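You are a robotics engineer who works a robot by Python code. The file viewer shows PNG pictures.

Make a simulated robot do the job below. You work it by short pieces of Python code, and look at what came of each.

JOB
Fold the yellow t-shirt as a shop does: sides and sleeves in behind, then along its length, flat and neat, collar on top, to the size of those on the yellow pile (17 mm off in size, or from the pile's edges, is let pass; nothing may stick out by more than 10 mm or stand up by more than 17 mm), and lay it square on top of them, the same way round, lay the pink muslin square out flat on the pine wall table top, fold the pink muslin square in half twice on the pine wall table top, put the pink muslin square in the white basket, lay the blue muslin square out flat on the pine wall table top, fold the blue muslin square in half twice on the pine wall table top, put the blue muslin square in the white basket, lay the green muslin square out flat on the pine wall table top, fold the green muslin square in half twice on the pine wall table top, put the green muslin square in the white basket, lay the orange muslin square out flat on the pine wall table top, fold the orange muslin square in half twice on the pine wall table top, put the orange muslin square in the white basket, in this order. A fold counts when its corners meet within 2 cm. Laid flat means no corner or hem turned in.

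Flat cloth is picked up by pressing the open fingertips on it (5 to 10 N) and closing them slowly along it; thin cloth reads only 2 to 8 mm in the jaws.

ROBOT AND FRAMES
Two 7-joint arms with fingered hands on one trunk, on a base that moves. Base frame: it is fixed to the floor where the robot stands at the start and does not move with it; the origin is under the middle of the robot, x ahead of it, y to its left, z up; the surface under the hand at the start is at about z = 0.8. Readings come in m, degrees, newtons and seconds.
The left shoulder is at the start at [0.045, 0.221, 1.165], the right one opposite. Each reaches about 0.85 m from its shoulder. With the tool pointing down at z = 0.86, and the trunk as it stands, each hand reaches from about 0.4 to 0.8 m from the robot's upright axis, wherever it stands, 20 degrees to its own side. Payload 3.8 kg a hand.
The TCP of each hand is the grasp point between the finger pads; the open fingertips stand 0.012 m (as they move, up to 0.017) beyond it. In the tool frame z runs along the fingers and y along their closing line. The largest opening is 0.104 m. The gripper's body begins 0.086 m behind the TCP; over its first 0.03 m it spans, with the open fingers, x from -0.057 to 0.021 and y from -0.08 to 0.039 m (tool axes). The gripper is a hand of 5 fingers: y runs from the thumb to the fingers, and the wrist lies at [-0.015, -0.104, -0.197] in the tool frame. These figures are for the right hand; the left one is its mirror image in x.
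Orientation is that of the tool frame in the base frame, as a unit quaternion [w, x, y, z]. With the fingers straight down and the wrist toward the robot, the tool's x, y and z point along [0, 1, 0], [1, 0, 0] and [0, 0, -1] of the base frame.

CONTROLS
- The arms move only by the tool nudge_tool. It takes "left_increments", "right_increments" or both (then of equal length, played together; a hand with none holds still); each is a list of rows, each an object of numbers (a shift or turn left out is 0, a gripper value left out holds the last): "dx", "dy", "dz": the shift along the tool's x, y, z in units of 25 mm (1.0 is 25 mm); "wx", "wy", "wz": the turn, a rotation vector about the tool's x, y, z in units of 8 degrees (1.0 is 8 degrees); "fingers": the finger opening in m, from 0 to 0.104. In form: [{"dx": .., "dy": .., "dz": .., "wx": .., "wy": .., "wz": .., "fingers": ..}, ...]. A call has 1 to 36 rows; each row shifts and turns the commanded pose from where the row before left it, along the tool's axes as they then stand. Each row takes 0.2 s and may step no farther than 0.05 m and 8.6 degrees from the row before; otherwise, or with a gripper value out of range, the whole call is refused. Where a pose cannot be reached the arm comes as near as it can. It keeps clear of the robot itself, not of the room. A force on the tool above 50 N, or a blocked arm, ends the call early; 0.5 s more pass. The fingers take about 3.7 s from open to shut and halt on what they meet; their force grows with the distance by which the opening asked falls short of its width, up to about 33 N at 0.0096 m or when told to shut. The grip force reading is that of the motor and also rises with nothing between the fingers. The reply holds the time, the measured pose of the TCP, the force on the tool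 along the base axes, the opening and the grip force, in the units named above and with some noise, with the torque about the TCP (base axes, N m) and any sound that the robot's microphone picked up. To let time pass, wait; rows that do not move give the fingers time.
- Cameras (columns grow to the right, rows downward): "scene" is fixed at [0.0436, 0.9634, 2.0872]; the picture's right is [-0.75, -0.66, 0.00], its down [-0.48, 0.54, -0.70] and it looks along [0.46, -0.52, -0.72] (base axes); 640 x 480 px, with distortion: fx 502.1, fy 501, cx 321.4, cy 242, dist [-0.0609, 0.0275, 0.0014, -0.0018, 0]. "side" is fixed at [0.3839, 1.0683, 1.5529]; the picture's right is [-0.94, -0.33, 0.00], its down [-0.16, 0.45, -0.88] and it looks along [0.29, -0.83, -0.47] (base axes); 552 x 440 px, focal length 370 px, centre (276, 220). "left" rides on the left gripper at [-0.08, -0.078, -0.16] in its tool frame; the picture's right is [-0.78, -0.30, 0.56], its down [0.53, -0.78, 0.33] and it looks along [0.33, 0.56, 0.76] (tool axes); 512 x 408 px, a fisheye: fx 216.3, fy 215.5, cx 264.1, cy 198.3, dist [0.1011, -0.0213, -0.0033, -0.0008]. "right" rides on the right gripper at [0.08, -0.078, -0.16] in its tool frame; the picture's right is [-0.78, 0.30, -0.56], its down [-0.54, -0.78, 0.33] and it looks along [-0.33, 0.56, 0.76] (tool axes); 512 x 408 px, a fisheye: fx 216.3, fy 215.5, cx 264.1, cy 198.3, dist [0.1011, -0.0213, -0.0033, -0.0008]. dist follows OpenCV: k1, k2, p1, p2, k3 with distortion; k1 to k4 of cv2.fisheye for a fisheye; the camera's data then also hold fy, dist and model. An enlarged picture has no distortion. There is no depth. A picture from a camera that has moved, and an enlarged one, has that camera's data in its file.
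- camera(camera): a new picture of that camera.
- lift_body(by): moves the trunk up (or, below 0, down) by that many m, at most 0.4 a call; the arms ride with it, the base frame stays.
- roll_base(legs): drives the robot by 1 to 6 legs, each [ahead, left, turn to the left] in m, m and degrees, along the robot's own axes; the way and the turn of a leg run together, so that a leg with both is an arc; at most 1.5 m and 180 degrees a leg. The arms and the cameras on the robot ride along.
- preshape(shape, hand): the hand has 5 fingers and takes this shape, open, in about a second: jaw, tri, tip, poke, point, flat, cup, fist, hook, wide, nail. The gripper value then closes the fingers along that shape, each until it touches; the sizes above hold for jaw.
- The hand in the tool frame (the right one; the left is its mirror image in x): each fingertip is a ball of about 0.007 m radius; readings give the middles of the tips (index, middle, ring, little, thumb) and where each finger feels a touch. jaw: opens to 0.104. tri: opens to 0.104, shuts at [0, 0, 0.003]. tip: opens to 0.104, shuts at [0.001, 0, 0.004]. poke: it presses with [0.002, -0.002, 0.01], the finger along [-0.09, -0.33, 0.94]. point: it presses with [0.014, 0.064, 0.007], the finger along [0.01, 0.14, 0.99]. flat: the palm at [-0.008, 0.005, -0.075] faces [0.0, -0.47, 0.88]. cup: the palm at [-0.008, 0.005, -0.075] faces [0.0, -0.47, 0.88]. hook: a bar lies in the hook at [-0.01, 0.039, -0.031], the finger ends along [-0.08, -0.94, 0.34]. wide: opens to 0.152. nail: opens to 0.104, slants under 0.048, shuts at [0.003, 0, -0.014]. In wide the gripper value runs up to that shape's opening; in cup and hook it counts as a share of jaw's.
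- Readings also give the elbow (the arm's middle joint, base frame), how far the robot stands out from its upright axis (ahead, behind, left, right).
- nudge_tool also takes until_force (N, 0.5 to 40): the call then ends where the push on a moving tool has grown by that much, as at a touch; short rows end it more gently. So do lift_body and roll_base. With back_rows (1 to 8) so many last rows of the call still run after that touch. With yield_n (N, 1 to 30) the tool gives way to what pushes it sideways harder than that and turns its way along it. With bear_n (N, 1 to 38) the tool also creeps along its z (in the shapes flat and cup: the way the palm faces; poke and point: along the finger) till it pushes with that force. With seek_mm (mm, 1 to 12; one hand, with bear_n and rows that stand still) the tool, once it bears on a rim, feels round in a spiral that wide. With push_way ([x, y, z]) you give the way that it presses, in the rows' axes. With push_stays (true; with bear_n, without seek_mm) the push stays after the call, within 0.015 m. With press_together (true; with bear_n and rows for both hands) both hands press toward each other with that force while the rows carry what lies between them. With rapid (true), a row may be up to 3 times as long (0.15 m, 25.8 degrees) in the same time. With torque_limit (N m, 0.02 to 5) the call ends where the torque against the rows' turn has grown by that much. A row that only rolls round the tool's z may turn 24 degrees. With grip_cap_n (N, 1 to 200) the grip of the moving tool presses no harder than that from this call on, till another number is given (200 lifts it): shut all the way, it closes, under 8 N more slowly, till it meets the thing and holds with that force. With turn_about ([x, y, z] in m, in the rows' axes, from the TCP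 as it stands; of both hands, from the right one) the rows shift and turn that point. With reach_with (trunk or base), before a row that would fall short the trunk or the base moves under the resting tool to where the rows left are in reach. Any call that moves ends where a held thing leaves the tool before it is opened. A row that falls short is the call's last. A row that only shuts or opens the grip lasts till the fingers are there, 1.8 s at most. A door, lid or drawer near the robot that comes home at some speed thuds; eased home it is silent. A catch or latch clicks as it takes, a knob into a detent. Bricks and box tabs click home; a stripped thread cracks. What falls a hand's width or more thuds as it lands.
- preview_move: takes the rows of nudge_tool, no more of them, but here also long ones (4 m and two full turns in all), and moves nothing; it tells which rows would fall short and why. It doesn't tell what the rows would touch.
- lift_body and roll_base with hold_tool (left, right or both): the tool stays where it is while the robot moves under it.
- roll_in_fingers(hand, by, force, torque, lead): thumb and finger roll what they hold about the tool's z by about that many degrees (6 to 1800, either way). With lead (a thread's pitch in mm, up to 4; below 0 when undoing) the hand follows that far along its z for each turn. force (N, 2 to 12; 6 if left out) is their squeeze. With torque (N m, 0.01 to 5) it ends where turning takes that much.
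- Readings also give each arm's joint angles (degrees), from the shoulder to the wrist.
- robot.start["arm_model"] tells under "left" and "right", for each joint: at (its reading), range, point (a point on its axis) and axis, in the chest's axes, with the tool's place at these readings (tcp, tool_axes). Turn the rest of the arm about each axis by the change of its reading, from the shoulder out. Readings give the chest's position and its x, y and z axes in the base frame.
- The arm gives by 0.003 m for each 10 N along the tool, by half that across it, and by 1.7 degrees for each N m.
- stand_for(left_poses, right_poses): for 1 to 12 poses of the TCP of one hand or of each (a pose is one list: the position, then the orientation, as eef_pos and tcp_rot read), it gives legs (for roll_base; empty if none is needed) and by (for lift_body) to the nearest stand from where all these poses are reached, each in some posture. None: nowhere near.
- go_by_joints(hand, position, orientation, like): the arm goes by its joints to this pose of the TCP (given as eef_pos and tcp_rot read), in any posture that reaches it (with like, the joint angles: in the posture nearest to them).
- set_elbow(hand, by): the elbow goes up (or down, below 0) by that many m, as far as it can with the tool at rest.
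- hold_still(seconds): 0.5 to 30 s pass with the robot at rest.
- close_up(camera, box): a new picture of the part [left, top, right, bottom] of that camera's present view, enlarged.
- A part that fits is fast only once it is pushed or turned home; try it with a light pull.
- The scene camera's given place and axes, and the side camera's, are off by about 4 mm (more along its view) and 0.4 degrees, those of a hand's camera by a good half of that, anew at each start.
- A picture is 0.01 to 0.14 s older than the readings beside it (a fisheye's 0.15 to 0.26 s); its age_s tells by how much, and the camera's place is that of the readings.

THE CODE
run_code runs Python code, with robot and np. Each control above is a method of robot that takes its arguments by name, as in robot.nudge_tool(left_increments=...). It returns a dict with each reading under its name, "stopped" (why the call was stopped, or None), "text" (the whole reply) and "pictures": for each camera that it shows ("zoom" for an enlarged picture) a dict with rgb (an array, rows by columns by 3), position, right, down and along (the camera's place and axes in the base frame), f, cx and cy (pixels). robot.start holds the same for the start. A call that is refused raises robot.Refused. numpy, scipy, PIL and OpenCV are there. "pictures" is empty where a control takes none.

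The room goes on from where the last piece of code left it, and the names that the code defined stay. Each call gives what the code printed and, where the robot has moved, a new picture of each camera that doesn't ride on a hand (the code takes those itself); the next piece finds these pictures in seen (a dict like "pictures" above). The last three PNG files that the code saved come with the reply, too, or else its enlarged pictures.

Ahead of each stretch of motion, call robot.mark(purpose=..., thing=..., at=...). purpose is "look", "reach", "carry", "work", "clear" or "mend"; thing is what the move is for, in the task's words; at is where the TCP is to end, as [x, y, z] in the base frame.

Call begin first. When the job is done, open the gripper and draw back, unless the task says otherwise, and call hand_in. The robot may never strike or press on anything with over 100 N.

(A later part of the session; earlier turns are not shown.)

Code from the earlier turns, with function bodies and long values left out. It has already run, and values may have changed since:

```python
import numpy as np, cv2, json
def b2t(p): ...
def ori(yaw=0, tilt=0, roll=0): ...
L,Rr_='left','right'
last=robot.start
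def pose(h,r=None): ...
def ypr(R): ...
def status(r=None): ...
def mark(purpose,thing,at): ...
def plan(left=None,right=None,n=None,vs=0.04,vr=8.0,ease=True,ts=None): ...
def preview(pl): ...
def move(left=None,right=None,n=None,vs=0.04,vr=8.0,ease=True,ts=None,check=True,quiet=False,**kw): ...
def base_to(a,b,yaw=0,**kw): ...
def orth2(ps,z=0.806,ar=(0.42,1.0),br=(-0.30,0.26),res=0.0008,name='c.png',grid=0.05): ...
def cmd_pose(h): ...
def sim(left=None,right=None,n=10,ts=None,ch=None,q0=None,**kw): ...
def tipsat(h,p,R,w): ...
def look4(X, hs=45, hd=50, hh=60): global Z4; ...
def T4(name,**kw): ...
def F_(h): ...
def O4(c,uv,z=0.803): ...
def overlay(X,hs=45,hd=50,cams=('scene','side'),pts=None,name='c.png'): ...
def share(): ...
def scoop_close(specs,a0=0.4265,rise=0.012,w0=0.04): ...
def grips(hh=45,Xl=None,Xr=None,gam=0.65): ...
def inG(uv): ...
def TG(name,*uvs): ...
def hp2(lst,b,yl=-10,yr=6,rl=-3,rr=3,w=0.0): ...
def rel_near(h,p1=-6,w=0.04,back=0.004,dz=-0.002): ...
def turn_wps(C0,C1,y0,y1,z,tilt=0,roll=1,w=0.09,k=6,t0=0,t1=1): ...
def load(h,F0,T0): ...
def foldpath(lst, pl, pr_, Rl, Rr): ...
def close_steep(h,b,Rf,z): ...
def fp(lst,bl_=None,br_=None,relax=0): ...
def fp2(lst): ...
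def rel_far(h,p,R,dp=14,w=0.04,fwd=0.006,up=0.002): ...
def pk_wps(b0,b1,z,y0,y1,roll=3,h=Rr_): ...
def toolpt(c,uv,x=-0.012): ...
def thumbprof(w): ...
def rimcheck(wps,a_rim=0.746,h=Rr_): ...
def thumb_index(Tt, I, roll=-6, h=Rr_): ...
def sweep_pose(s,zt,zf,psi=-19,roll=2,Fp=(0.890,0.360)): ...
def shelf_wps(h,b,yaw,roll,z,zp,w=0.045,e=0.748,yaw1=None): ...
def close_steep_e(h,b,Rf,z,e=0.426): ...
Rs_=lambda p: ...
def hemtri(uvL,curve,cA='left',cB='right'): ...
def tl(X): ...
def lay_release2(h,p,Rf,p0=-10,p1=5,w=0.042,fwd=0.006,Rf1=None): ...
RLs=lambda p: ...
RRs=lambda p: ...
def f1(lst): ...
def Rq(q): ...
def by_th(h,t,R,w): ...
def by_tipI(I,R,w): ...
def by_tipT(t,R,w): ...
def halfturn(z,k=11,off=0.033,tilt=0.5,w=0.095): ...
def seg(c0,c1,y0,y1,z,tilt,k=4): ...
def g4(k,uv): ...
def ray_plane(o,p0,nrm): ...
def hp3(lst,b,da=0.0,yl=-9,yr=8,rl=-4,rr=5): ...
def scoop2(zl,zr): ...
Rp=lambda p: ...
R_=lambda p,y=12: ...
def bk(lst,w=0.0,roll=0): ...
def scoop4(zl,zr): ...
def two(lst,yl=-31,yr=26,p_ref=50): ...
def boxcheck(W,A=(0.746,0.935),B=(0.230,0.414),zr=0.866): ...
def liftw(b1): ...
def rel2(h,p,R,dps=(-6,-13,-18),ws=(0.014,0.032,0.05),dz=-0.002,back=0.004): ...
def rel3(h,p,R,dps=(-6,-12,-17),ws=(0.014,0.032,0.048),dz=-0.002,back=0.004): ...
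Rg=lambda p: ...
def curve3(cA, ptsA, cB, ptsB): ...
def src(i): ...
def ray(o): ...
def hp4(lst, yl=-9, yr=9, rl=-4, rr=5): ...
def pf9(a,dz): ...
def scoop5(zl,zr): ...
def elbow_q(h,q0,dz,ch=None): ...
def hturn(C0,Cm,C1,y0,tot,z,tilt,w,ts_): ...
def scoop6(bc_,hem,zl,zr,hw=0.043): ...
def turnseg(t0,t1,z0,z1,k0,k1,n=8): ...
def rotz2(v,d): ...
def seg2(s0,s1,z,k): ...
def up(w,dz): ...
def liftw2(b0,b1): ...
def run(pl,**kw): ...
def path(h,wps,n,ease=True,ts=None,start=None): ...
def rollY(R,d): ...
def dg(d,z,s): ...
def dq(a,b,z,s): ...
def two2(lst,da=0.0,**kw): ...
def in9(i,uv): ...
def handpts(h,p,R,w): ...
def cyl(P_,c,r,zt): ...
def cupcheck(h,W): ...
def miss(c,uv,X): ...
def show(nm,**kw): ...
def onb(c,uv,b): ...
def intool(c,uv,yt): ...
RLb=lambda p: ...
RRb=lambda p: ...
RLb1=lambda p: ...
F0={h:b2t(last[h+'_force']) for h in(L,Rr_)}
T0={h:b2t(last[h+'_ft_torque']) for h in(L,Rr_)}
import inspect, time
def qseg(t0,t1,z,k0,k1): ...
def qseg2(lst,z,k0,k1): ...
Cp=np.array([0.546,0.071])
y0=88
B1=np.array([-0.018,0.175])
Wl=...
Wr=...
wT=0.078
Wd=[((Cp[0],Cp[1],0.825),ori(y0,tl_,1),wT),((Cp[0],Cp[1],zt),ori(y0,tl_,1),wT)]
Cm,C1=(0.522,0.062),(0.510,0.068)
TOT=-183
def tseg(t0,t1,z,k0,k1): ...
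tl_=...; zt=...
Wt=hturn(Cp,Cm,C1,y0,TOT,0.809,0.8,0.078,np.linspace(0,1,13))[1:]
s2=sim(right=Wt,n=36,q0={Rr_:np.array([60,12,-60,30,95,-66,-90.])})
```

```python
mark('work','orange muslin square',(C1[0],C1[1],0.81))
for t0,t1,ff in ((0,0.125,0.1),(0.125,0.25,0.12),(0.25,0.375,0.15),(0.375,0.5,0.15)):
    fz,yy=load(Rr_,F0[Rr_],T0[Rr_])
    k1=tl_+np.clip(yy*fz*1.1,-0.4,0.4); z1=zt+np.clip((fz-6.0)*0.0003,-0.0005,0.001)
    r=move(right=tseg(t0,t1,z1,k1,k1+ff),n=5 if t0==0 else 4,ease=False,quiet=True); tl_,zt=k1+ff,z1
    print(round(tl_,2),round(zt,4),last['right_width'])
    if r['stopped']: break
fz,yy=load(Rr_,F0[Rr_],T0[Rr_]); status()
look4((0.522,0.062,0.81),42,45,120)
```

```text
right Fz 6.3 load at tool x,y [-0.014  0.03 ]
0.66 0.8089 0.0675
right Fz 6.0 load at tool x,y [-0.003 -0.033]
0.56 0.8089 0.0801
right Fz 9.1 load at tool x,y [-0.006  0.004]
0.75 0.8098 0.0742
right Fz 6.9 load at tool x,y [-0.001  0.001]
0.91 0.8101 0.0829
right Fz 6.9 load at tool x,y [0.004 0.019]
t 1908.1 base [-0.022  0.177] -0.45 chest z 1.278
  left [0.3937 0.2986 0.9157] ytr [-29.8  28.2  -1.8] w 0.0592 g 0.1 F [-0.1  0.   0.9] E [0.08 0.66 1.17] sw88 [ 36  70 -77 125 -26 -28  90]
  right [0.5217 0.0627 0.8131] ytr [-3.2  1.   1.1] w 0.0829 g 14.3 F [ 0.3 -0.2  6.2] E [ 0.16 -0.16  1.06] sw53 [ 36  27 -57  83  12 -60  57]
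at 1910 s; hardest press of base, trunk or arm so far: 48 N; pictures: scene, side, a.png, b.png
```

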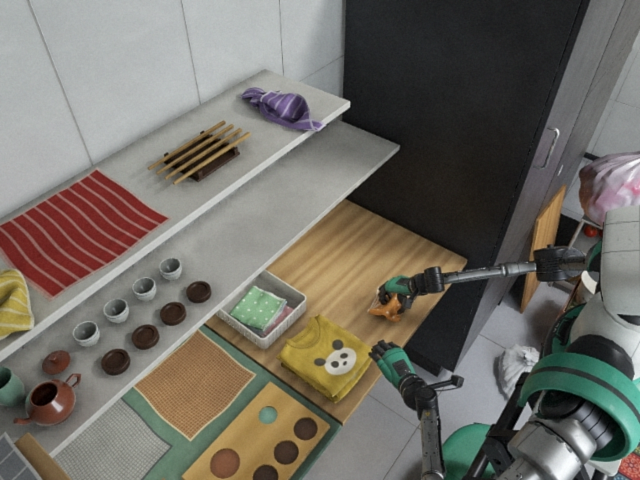

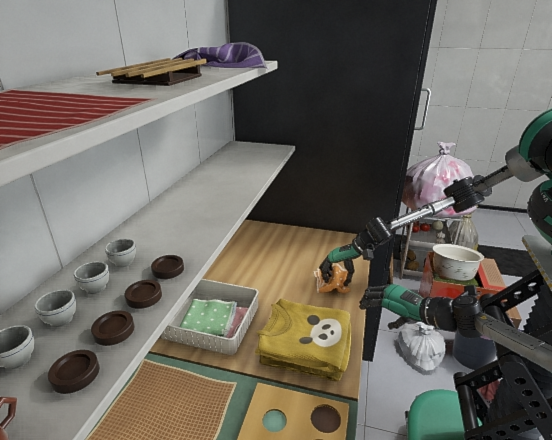

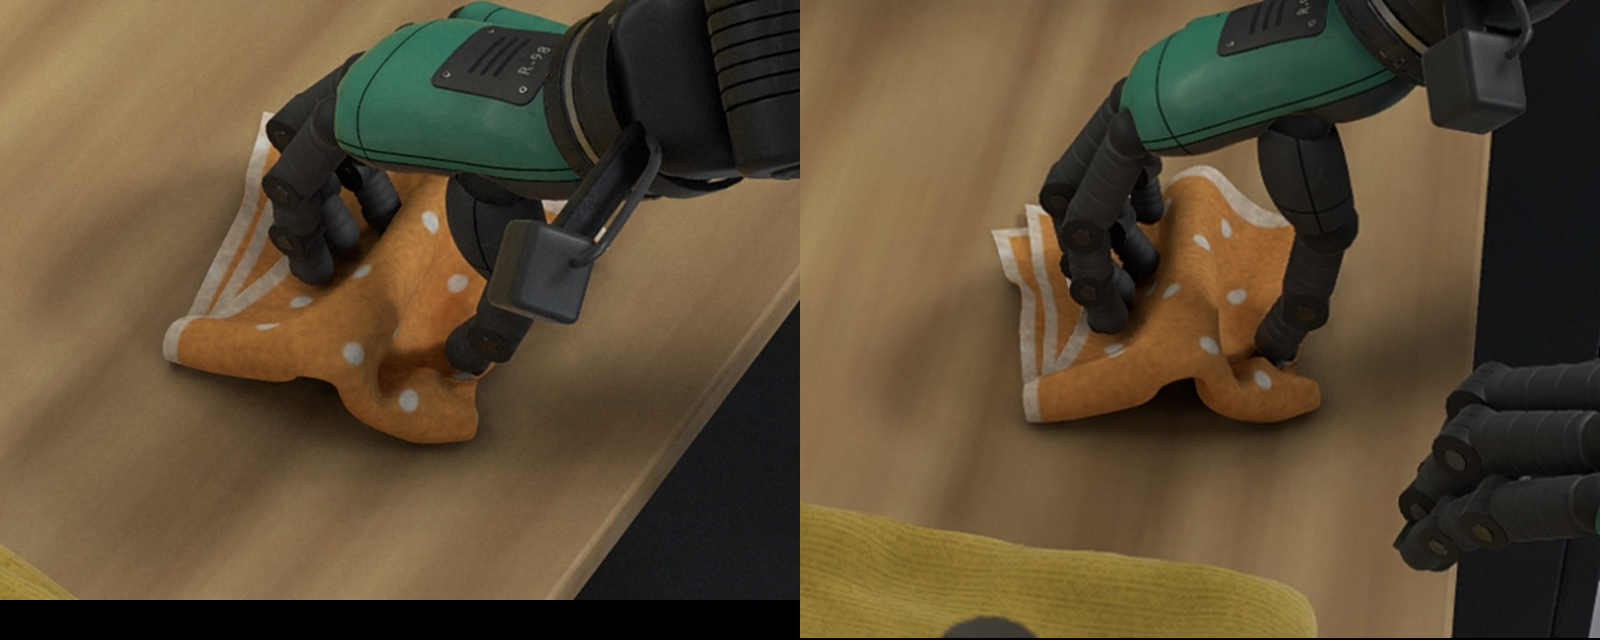

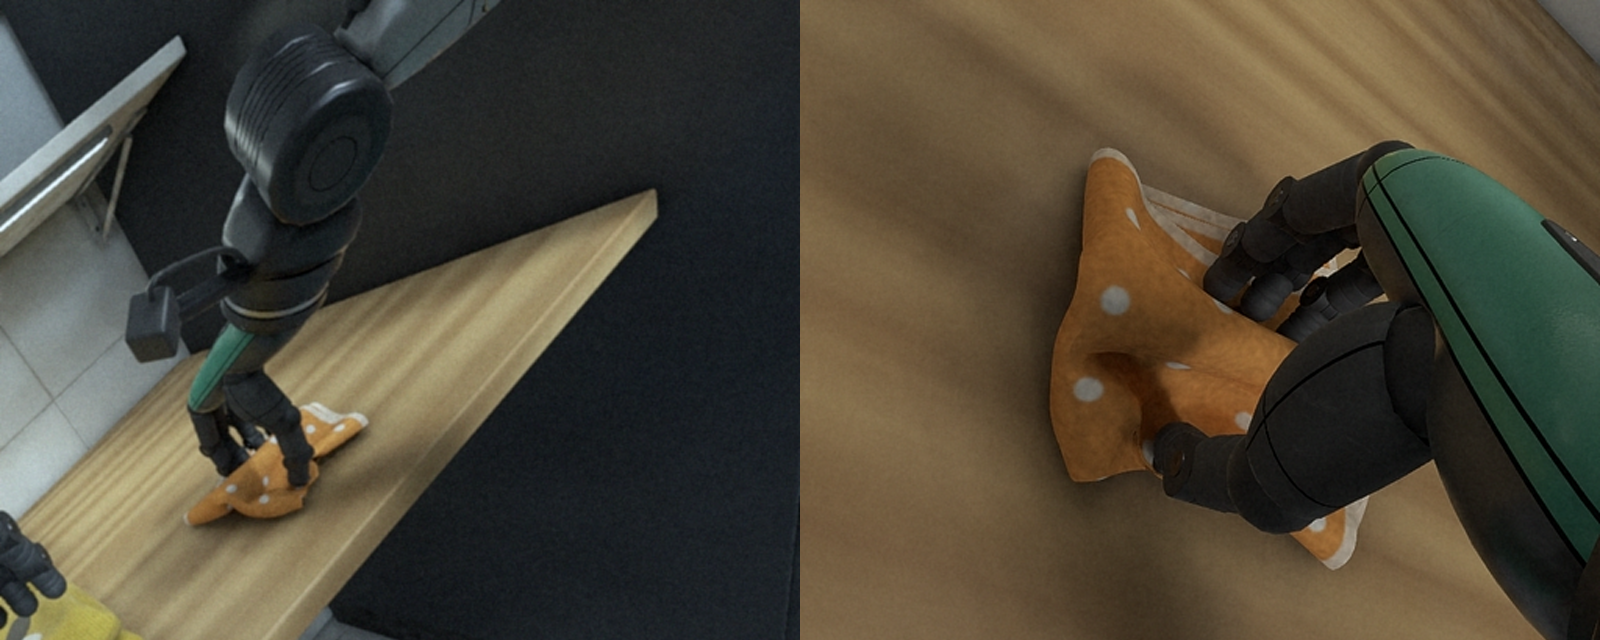

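```python
print(last['text'][-1500:])
print(tipsat(Rr_,*pose(Rr_),last['right_width']).round(4))
look4((0.53,0.062,0.81),28,28,70)
```

```text
time: 1908.1
left_eef_pos: [0.3699, 0.3276, 0.9157]
left_tcp_rot: [0.214, 0.818, 0.521, 0.117]
left_force: [-0.1, 0.0, 0.9]
left_ft_torque: [0.11, 0.07, 0.03]
left_width: 0.0592
left_gripper_force: 0.1
left_shape: jaw
left_fingertips: [[-0.0059, 0.0374, 0.0036], [0.0106, 0.0368, 0.0049], [0.0282, 0.0367, -0.0001], [0.043, 0.0397, -0.0116], [0.0004, -0.0369, 0.003]]
left_joint angles: [35.8, 69.7, -77.4, 125.1, -26.1, -28.2, 90.1]
left_elbow: [0.0282, 0.6621, 1.174]
right_eef_pos: [0.5154, 0.1021, 0.8131]
right_tcp_rot: [-0.001, 0.7, 0.714, 0.013]
right_force: [0.3, -0.2, 6.2]
right_ft_torque: [0.04, -0.03, 0.05]
right_width: 0.0829
right_gripper_force: 14.3
right_shape: jaw
right_fingertips: [[0.0056, 0.047, 0.0054], [-0.0096, 0.0499, 0.0034], [-0.027, 0.0427, -0.0008], [-0.0415, 0.043, -0.0125], [-0.0006, -0.0484, 0.0031]]
right_joint angles: [36.1, 27.3, -57.1, 83.3, 12.3, -59.5, 57.2]
right_elbow: [0.176, -0.146, 1.0619]
right joints allow a turn about the tool's z of: [90.0, -100.0]
trunk travel left (down, up): [-0.349, 0.108]
robot x, y, heading: [-0.0356, 0.1746, 3.9]
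stands out: [0.62, 0.37, 0.56, 0.41]
chest position: [-0.0537, 0.1704, 1.2779]
chest axes: [[0.9968, 0.074, -0.0316], [-0.0741, 0.9973, -0.0003], [0.0315, 0.0027, 0.9995]]
hardest press of base, trunk or arm so far: 48 N
stops so far: 2
[[0.57  0.066 0.81 ]
 [0.569 0.049 0.81 ]
 [0.569 0.032 0.813]
 [0.567 0.017 0.828]
 [0.472 0.066 0.81 ]]
at 1910 s; hardest press of base, trunk or arm so far: 48 N; pictures: a.png, b.png
```

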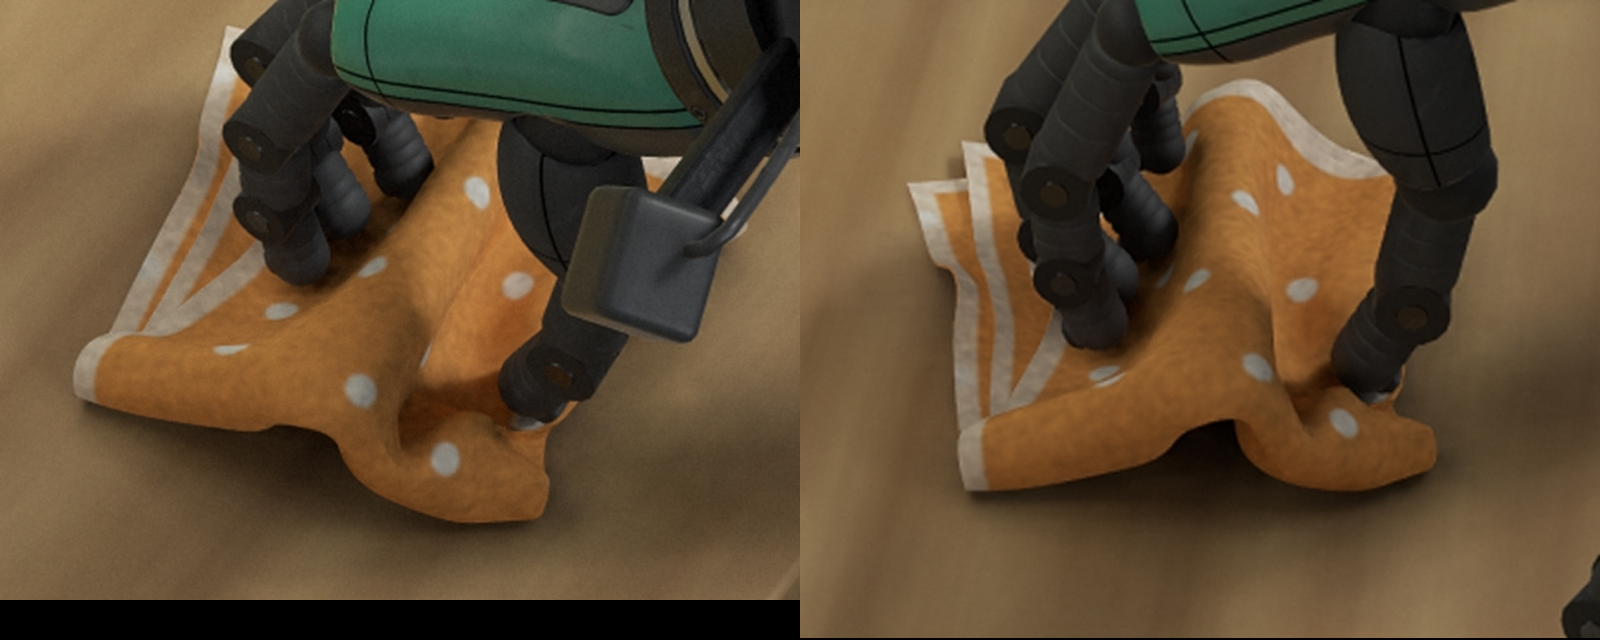

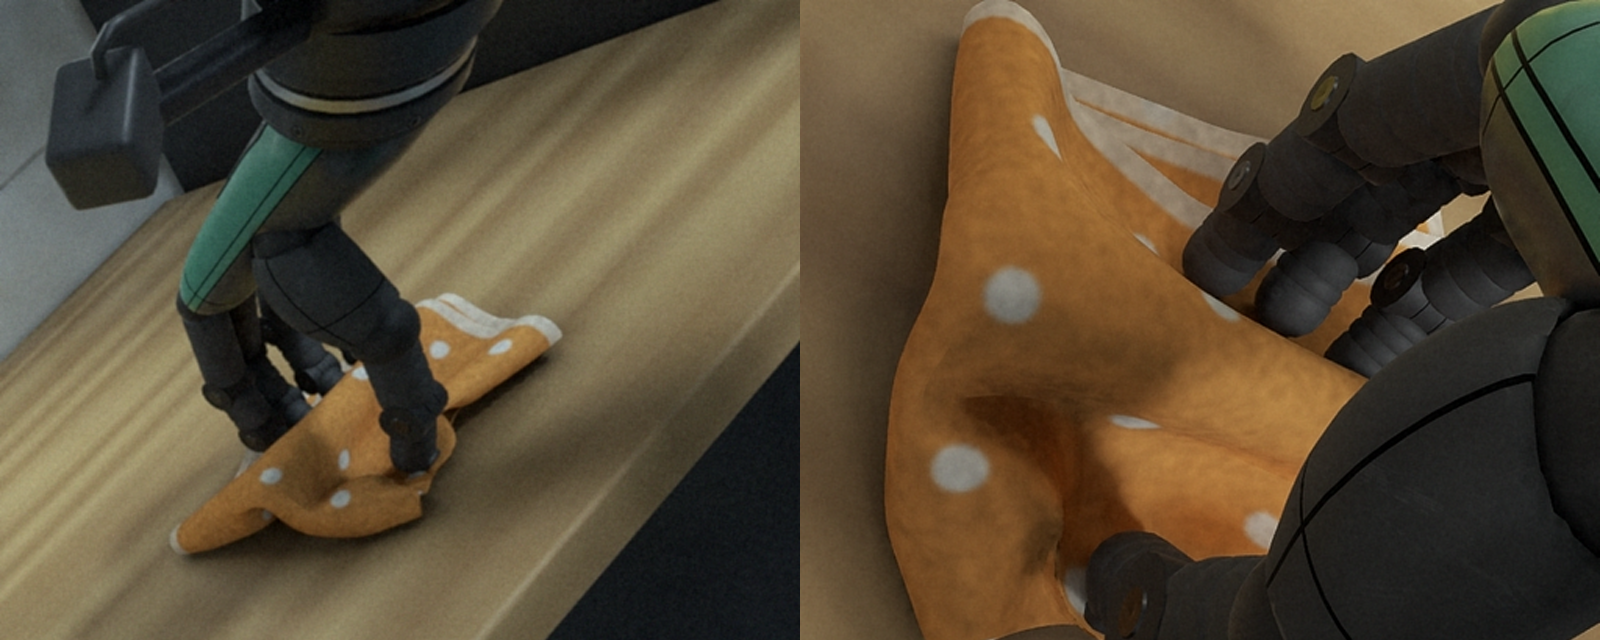

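```python
mark('mend','orange muslin square',(0.523,0.063,0.81))
p0,R0=cmd_pose(Rr_); yc=ypr(R0)[0]; print(p0,yc)
W=[((p0[0]+0.002,p0[1],0.8097),ori(yc,1.4,1),0.094),((p0[0]+0.004,p0[1],0.8092),ori(yc,1.9,1),0.104),((p0[0]+0.004,p0[1],0.8092),ori(yc,1.9,1),0.104)]
r=move(right=W,n=8,ease=False,ts=[3/8,6/8,1])
fz,yy=load(Rr_,F0[Rr_],T0[Rr_]); print(last['right_fingertips'])
look4((0.53,0.062,0.81),30,30,75)
```

```text
[0.5217 0.0627 0.8097] -0.0
t 1912.6 base [-0.022  0.177] -0.45 chest z 1.278
  left [0.3941 0.2986 0.9155] ytr [-27.5  27.   -4.3] w 0.0592 g 0.0 F [0. 0. 1.] E [0.08 0.66 1.17] sw88 [ 36  70 -77 125 -26 -28  90]
  right [0.5253 0.0619 0.8101] ytr [-0.1  1.7  1. ] w 0.099 g 0.1 F [0. 0. 1.] E [ 0.16 -0.16  1.06] sw53 [ 35  28 -57  83  11 -57  58]
right Fz 1.7 load at tool x,y [-0.019  0.047]
[[0.0062, 0.0609, 0.0021], [-0.0111, 0.0678, 0.002], [-0.0272, 0.06, -0.0002], [-0.0429, 0.0573, -0.0186], [0.0, -0.0636, 0.0003]]
at 1915 s; hardest press of base, trunk or arm so far: 48 N; pictures: scene, side, a.png, b.png
```

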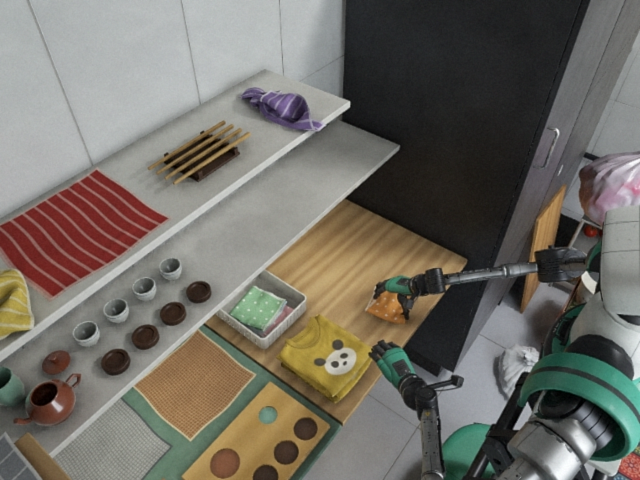

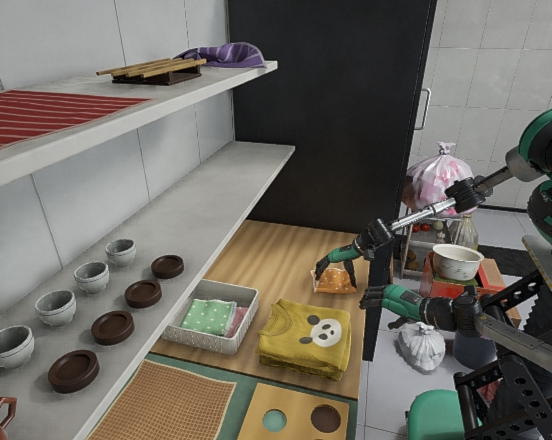

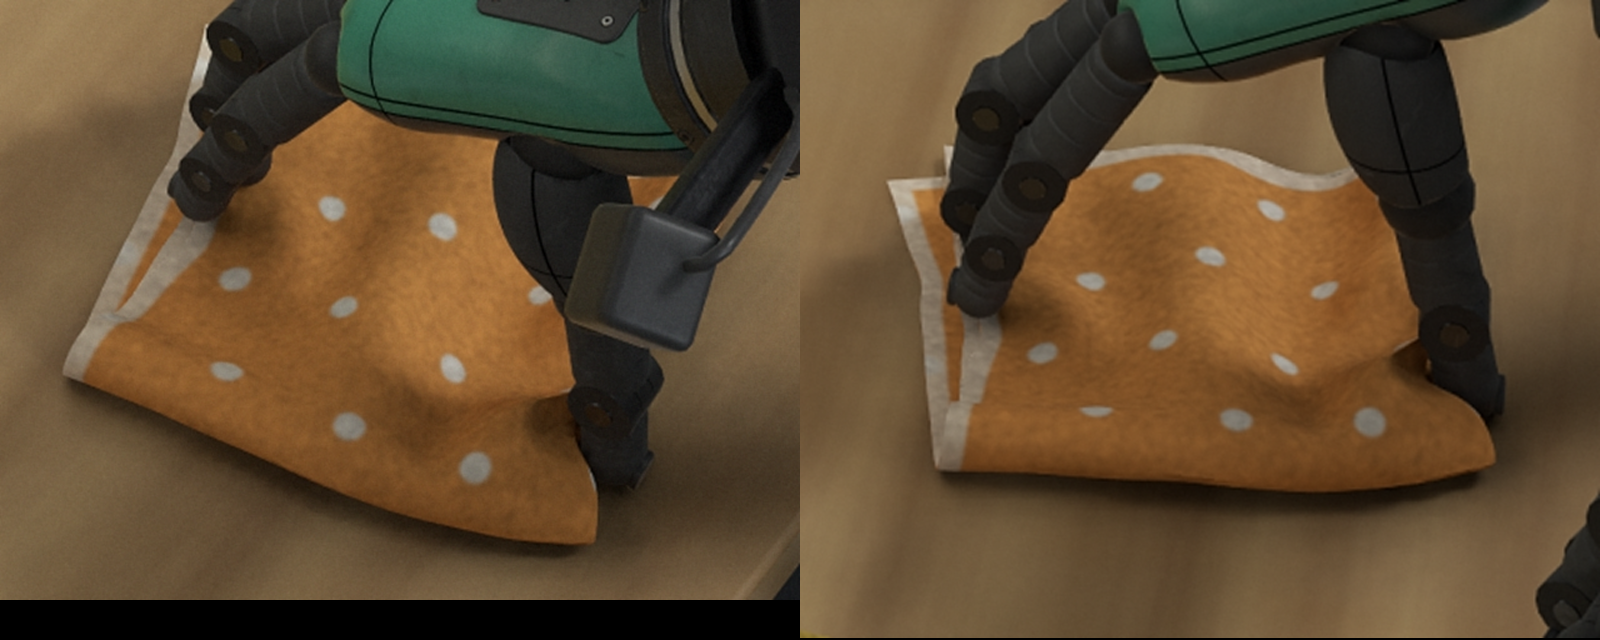

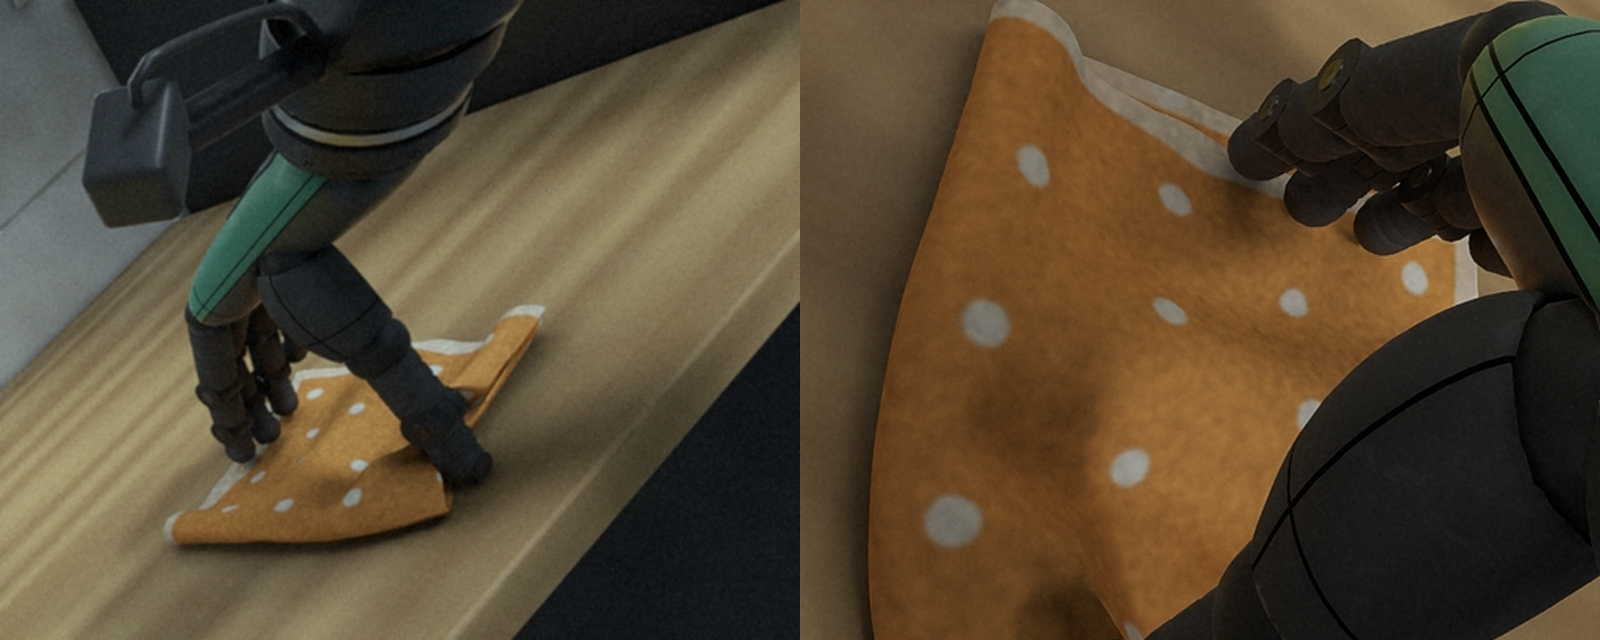

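```python
import linecache
R0=np.array([[0,1,0],[1,0,0],[0,0,-1.]]).T
import types,dis,ast
def gl(fn):
    out=set()
    def rec(co):
        for ins in dis.get_instructions(co):
            if ins.opname in('LOAD_GLOBAL',): out.add(ins.argval)
        for c_ in co.co_consts:
            if isinstance(c_,types.CodeType): rec(c_)
    rec(fn.__code__); return out
core=['move','plan','path','run','preview','sim','simulate','look4','T4','O4','grips','status','base_to','base_now','chestR','scoop6','liftw2','two','two2','rel3','boxcheck','rimcheck','load','mark','by_fingers','by_thumb','tipsat','cmd_pose','pose','elbow_q','orth2','hp4','fp2','rel_far','rel_near','upd']
seen_=set(); used=set(); stack=list(core)
while stack:
    nm_=stack.pop()
    if nm_ in seen_: continue
    seen_.add(nm_); v_=globals().get(nm_)
    if isinstance(v_,types.FunctionType): 
        g_=gl(v_); used|=g_; stack+=list(g_)
asg=set()
ks=sorted([int(k[4:]) for k in linecache.cache if k.startswith('code') and k[4:].isdigit()])
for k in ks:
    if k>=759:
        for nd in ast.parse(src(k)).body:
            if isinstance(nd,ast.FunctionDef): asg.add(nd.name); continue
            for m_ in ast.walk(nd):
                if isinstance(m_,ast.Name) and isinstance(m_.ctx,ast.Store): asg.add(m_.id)
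print(sorted(used&asg)); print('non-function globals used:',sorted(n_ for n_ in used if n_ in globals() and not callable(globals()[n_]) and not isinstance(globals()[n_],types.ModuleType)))
status()
```

```text
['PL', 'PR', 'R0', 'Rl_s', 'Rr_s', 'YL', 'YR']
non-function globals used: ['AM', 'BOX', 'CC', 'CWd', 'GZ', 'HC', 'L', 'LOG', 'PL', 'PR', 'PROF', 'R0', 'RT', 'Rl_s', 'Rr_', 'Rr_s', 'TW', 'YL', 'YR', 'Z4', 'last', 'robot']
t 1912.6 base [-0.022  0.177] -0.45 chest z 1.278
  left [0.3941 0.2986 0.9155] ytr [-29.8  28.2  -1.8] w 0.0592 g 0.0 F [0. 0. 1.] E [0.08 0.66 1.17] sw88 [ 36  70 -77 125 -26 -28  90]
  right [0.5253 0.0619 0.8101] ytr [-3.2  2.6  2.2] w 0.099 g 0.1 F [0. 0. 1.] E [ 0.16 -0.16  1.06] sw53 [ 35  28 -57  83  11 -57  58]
at 1915 s; hardest press of base, trunk or arm so far: 48 N; pictures: none, as the robot has not moved
```

```python
look4((0.53,0.05,0.81),34,34,85)
orth2([Z4['scene'],Z4['side']],0.805,(0.43,0.62),(-0.05,0.15),0.00026,grid=0.02)
```

```text
at 1915 s; hardest press of base, trunk or arm so far: 48 N; pictures: a.png, b.png, c.png
```

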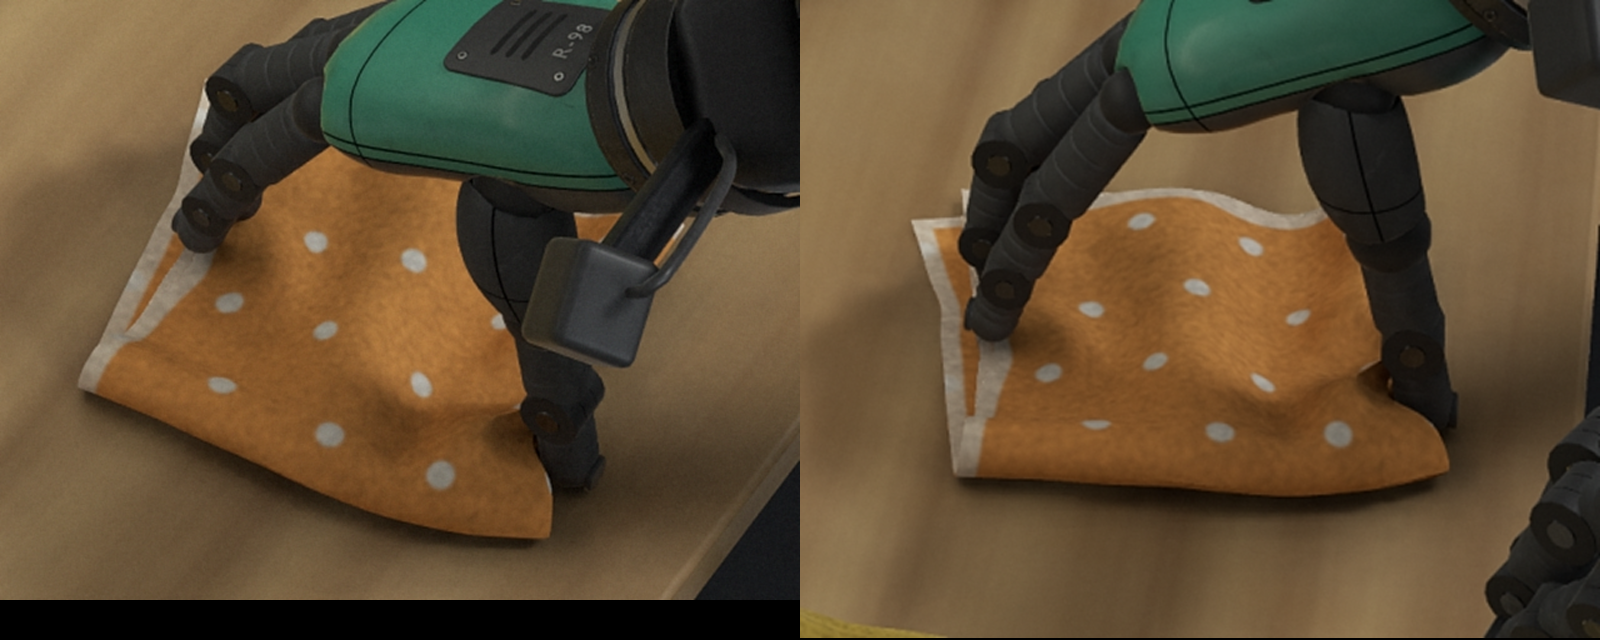

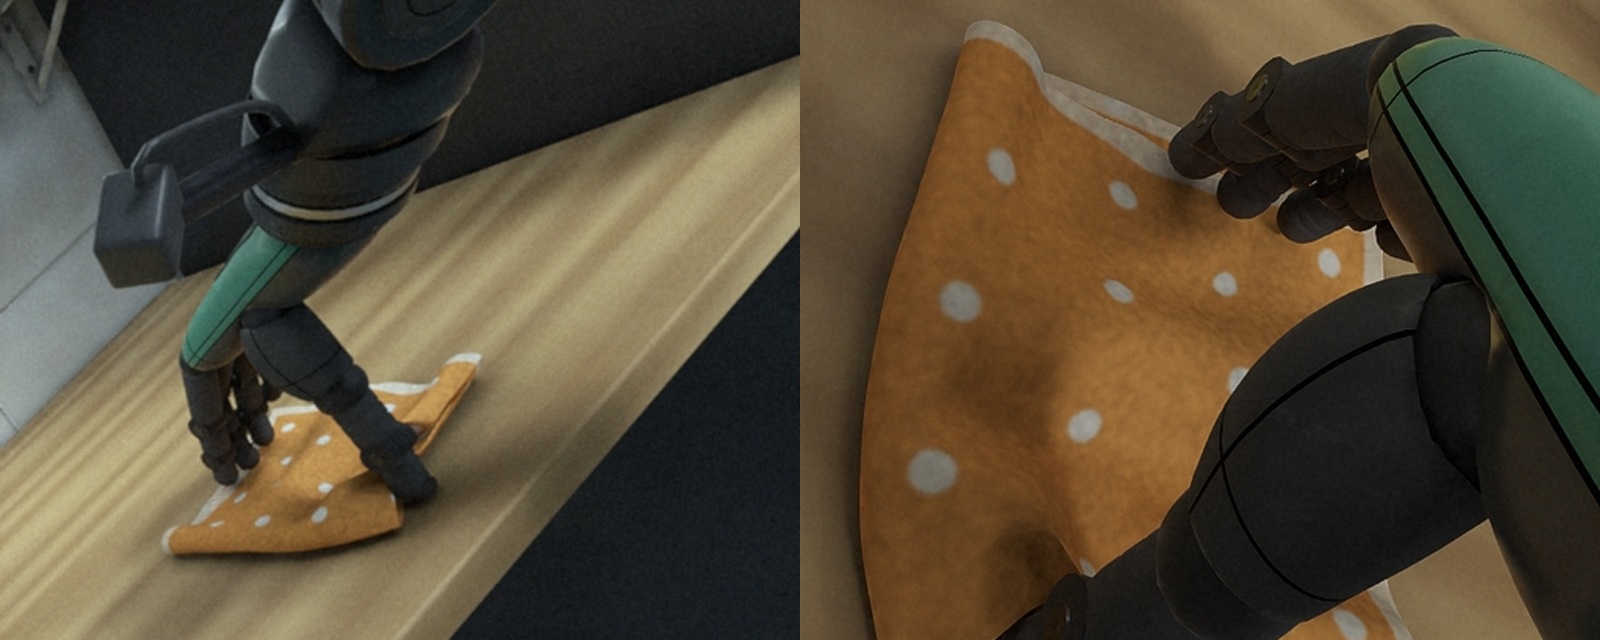

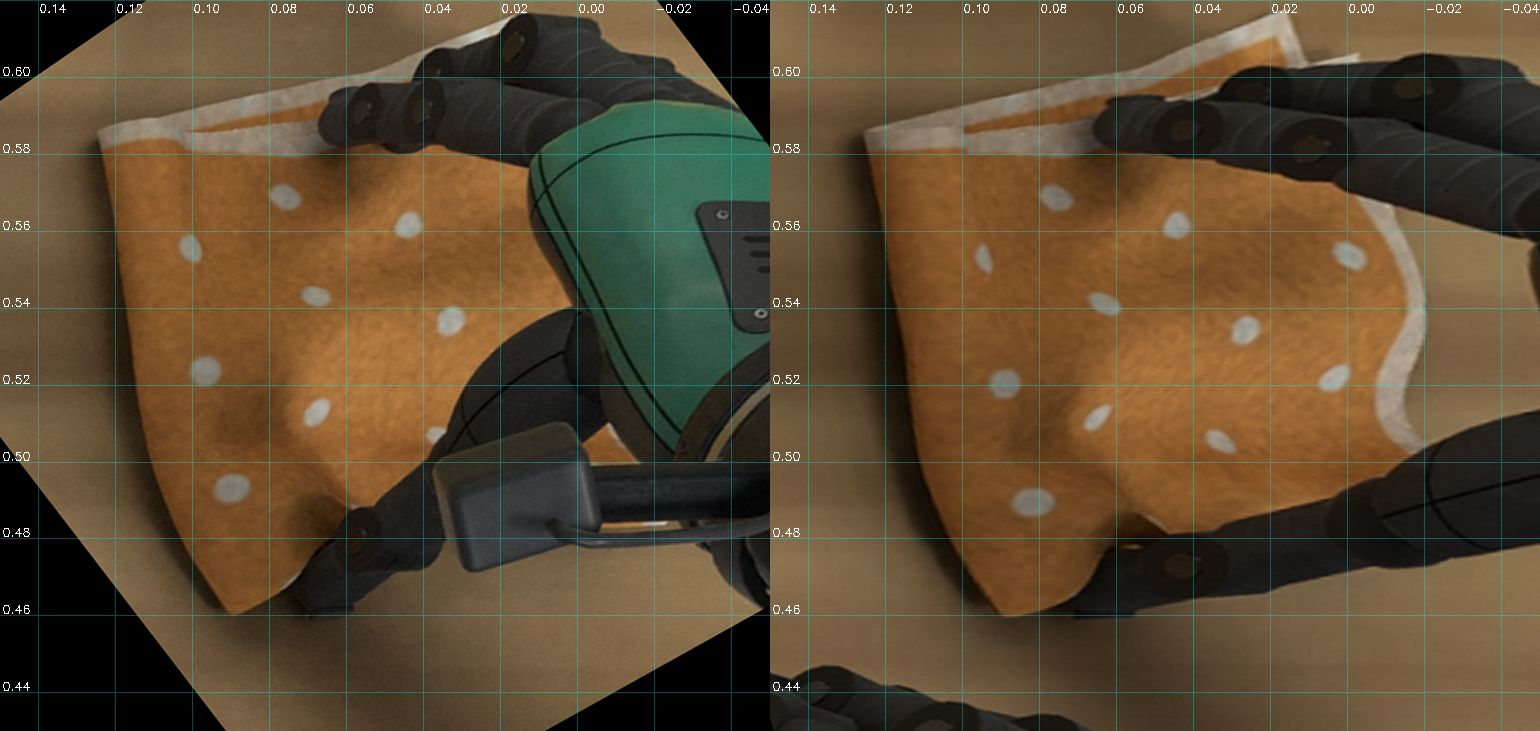

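```python
mark('mend','orange muslin square',(0.53,0.012,0.865))
W=[((0.5253,0.0615,0.832),ori(-3,2.6,2),0.104),((0.530,0.035,0.865),ori(5,2,1),0.085)]
r=move(right=W,n=7,ts=[0.45,1])
time.sleep(0.4)
look4((0.535,0.05,0.81),34,34,85)
orth2([Z4['scene'],Z4['side']],0.805,(0.43,0.63),(-0.05,0.15),0.00026,grid=0.02)
```

```text
t 1916.8 base [-0.022  0.177] -0.45 chest z 1.278
  left [0.3942 0.2987 0.9153] ytr [-29.8  28.1  -1.9] w 0.0592 g 0.1 F [0.  0.1 1. ] E [0.08 0.66 1.17] sw88 [ 36  70 -77 125 -26 -28  90]
  right [0.5304 0.0347 0.8653] ytr [4.9 2.1 1.2] w 0.0882 g 1.8 F [ 0.4 -0.  -0.5] E [ 0.16 -0.2   1.08] sw58 [ 38  35 -54  91  23 -58  45]
at 1917 s; hardest press of base, trunk or arm so far: 48 N; pictures: scene, side, a.png, b.png, c.png
```

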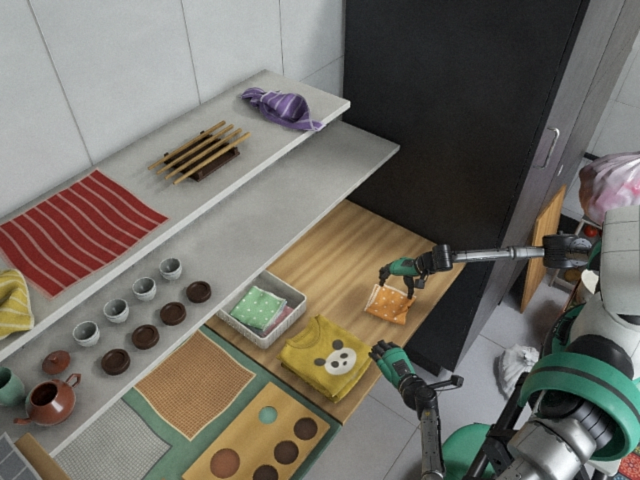

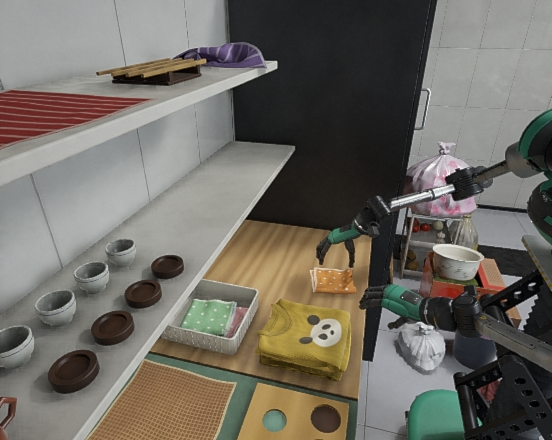

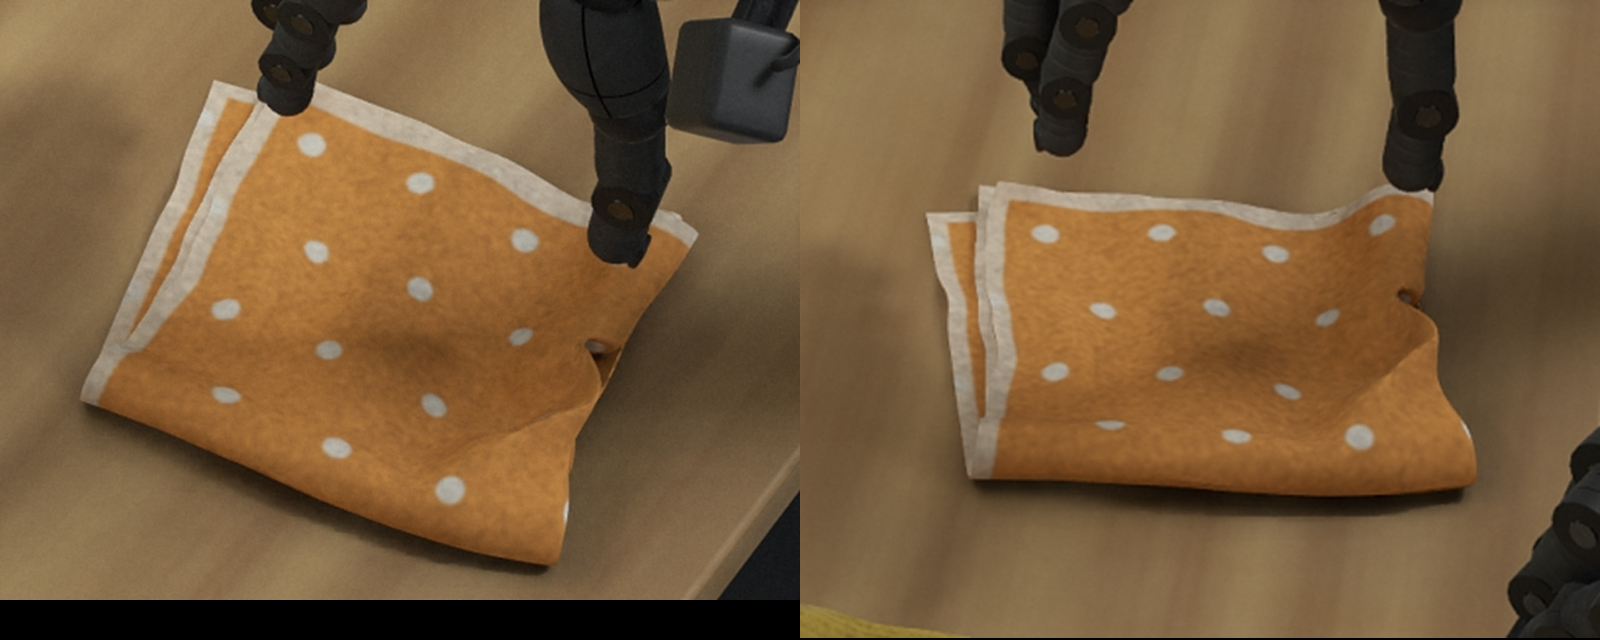

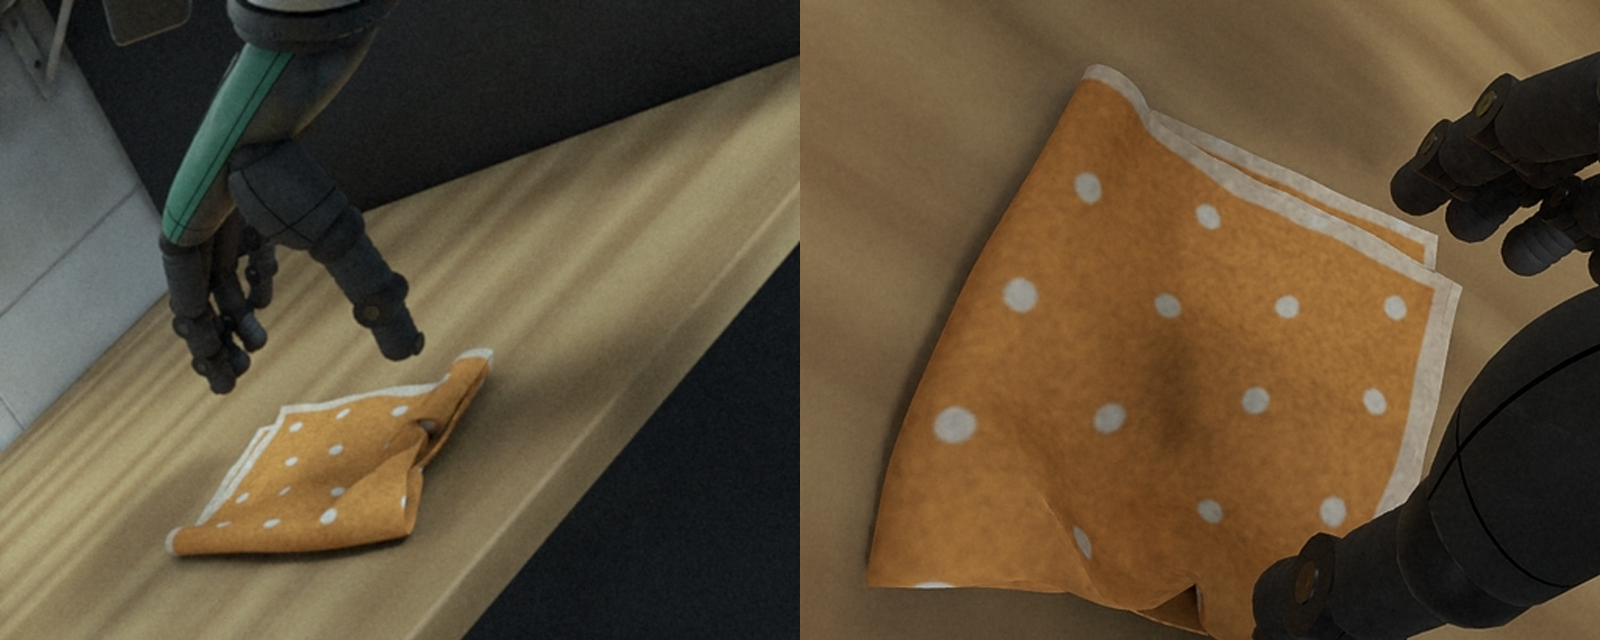

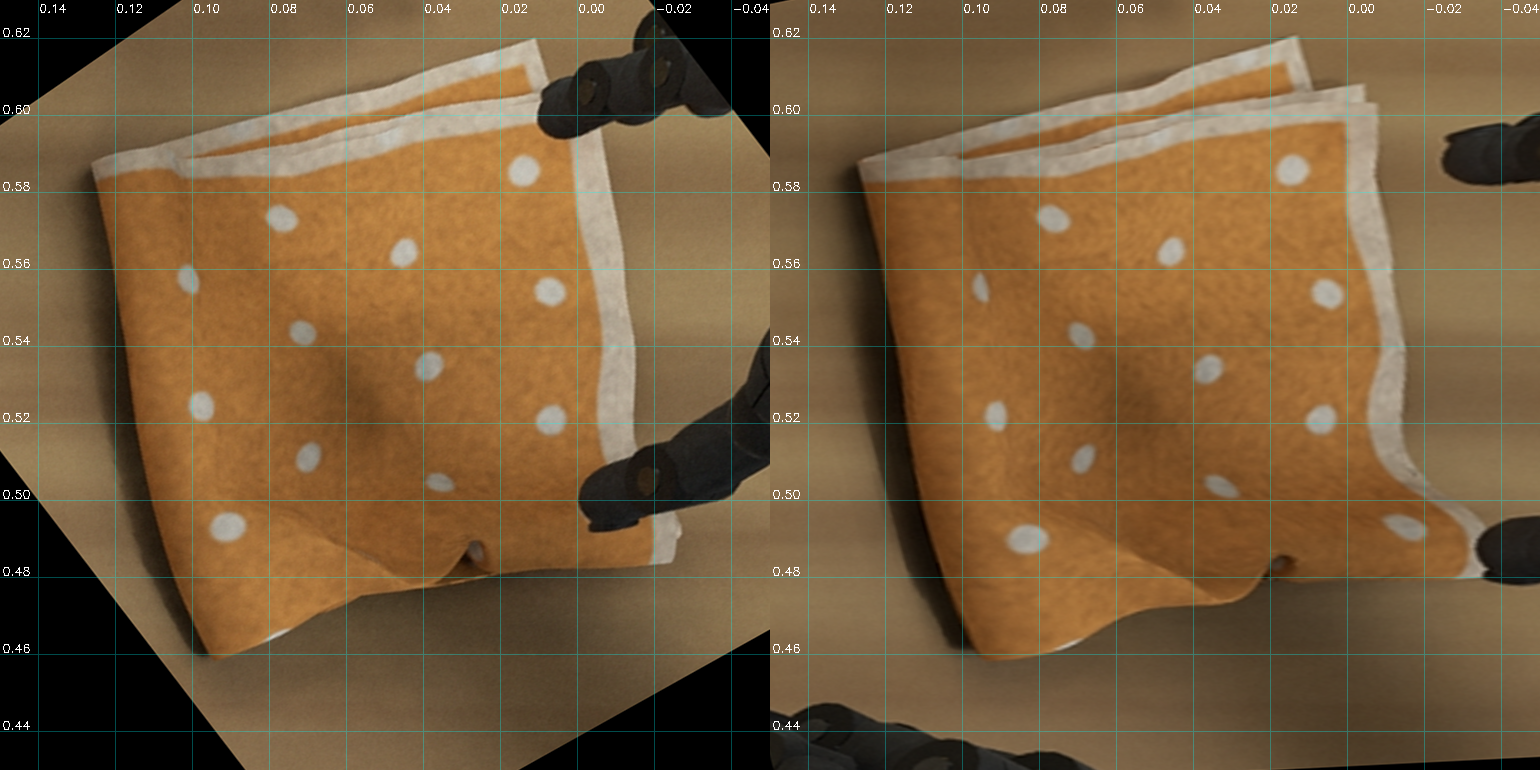

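```python
FB=T4('FB',scene=(214,81),side=(926,213),right=(1437,235)); NB=T4('NB',side=(997,182),right=(1462,288),left=(281,406)); NT=O4('side',(979,186),0.805)
T4('farL',scene=(80,398),side=(968,477),left=(166,541)); T4('nearL',scene=(556,566),side=(1472,484),right=(868,586),left=(409,535)); T4('nearR',scene=(698,234),left=(492,356)); T4('kink',scene=(588,349),side=(1402,296),left=(419,423),right=(1195,584))
T4('peak',scene=(600,385),side=(1437,330))
print(np.linalg.norm(FB-NB))
look4((0.485,0.035,0.812),18,18,45)
```

```text
FB [0.6208 0.01   0.8026] [array([-1. ,  0.6]), array([ 0.8, -0.1]), array([0.4, 0.3])]
NB [ 0.6036 -0.0025  0.8077] [array([-1.9,  0.7]), array([-2.2,  1.9]), array([-0.3, -1.4])]
side (979, 186) [ 0.608  -0.0036  0.805 ]
farL [0.5884 0.124  0.8055] [array([ 2.2, -5.3]), array([ 1.5, -5.9]), array([-0.5,  4.7])]
nearL [0.4578 0.0924 0.8012] [array([3.2, 2.4]), array([3.2, 3.7]), array([ 5.5, -2.2]), array([-2.5, -1. ])]
nearR [ 0.4824 -0.0196  0.8106] [array([-0.9,  0.7]), array([ 0.5, -0.5])]
kink [0.484  0.0355 0.8163] [array([ 2.8, -1.2]), array([-0.7,  3.7]), array([-2. , -0.4]), array([0.2, 2.4])]
peak [0.4743 0.0468 0.8178] [array([1.8, 3.3]), array([-2., -2.])]
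0.021904163199859526
at 1917 s; hardest press of base, trunk or arm so far: 48 N; pictures: a.png, b.png
```

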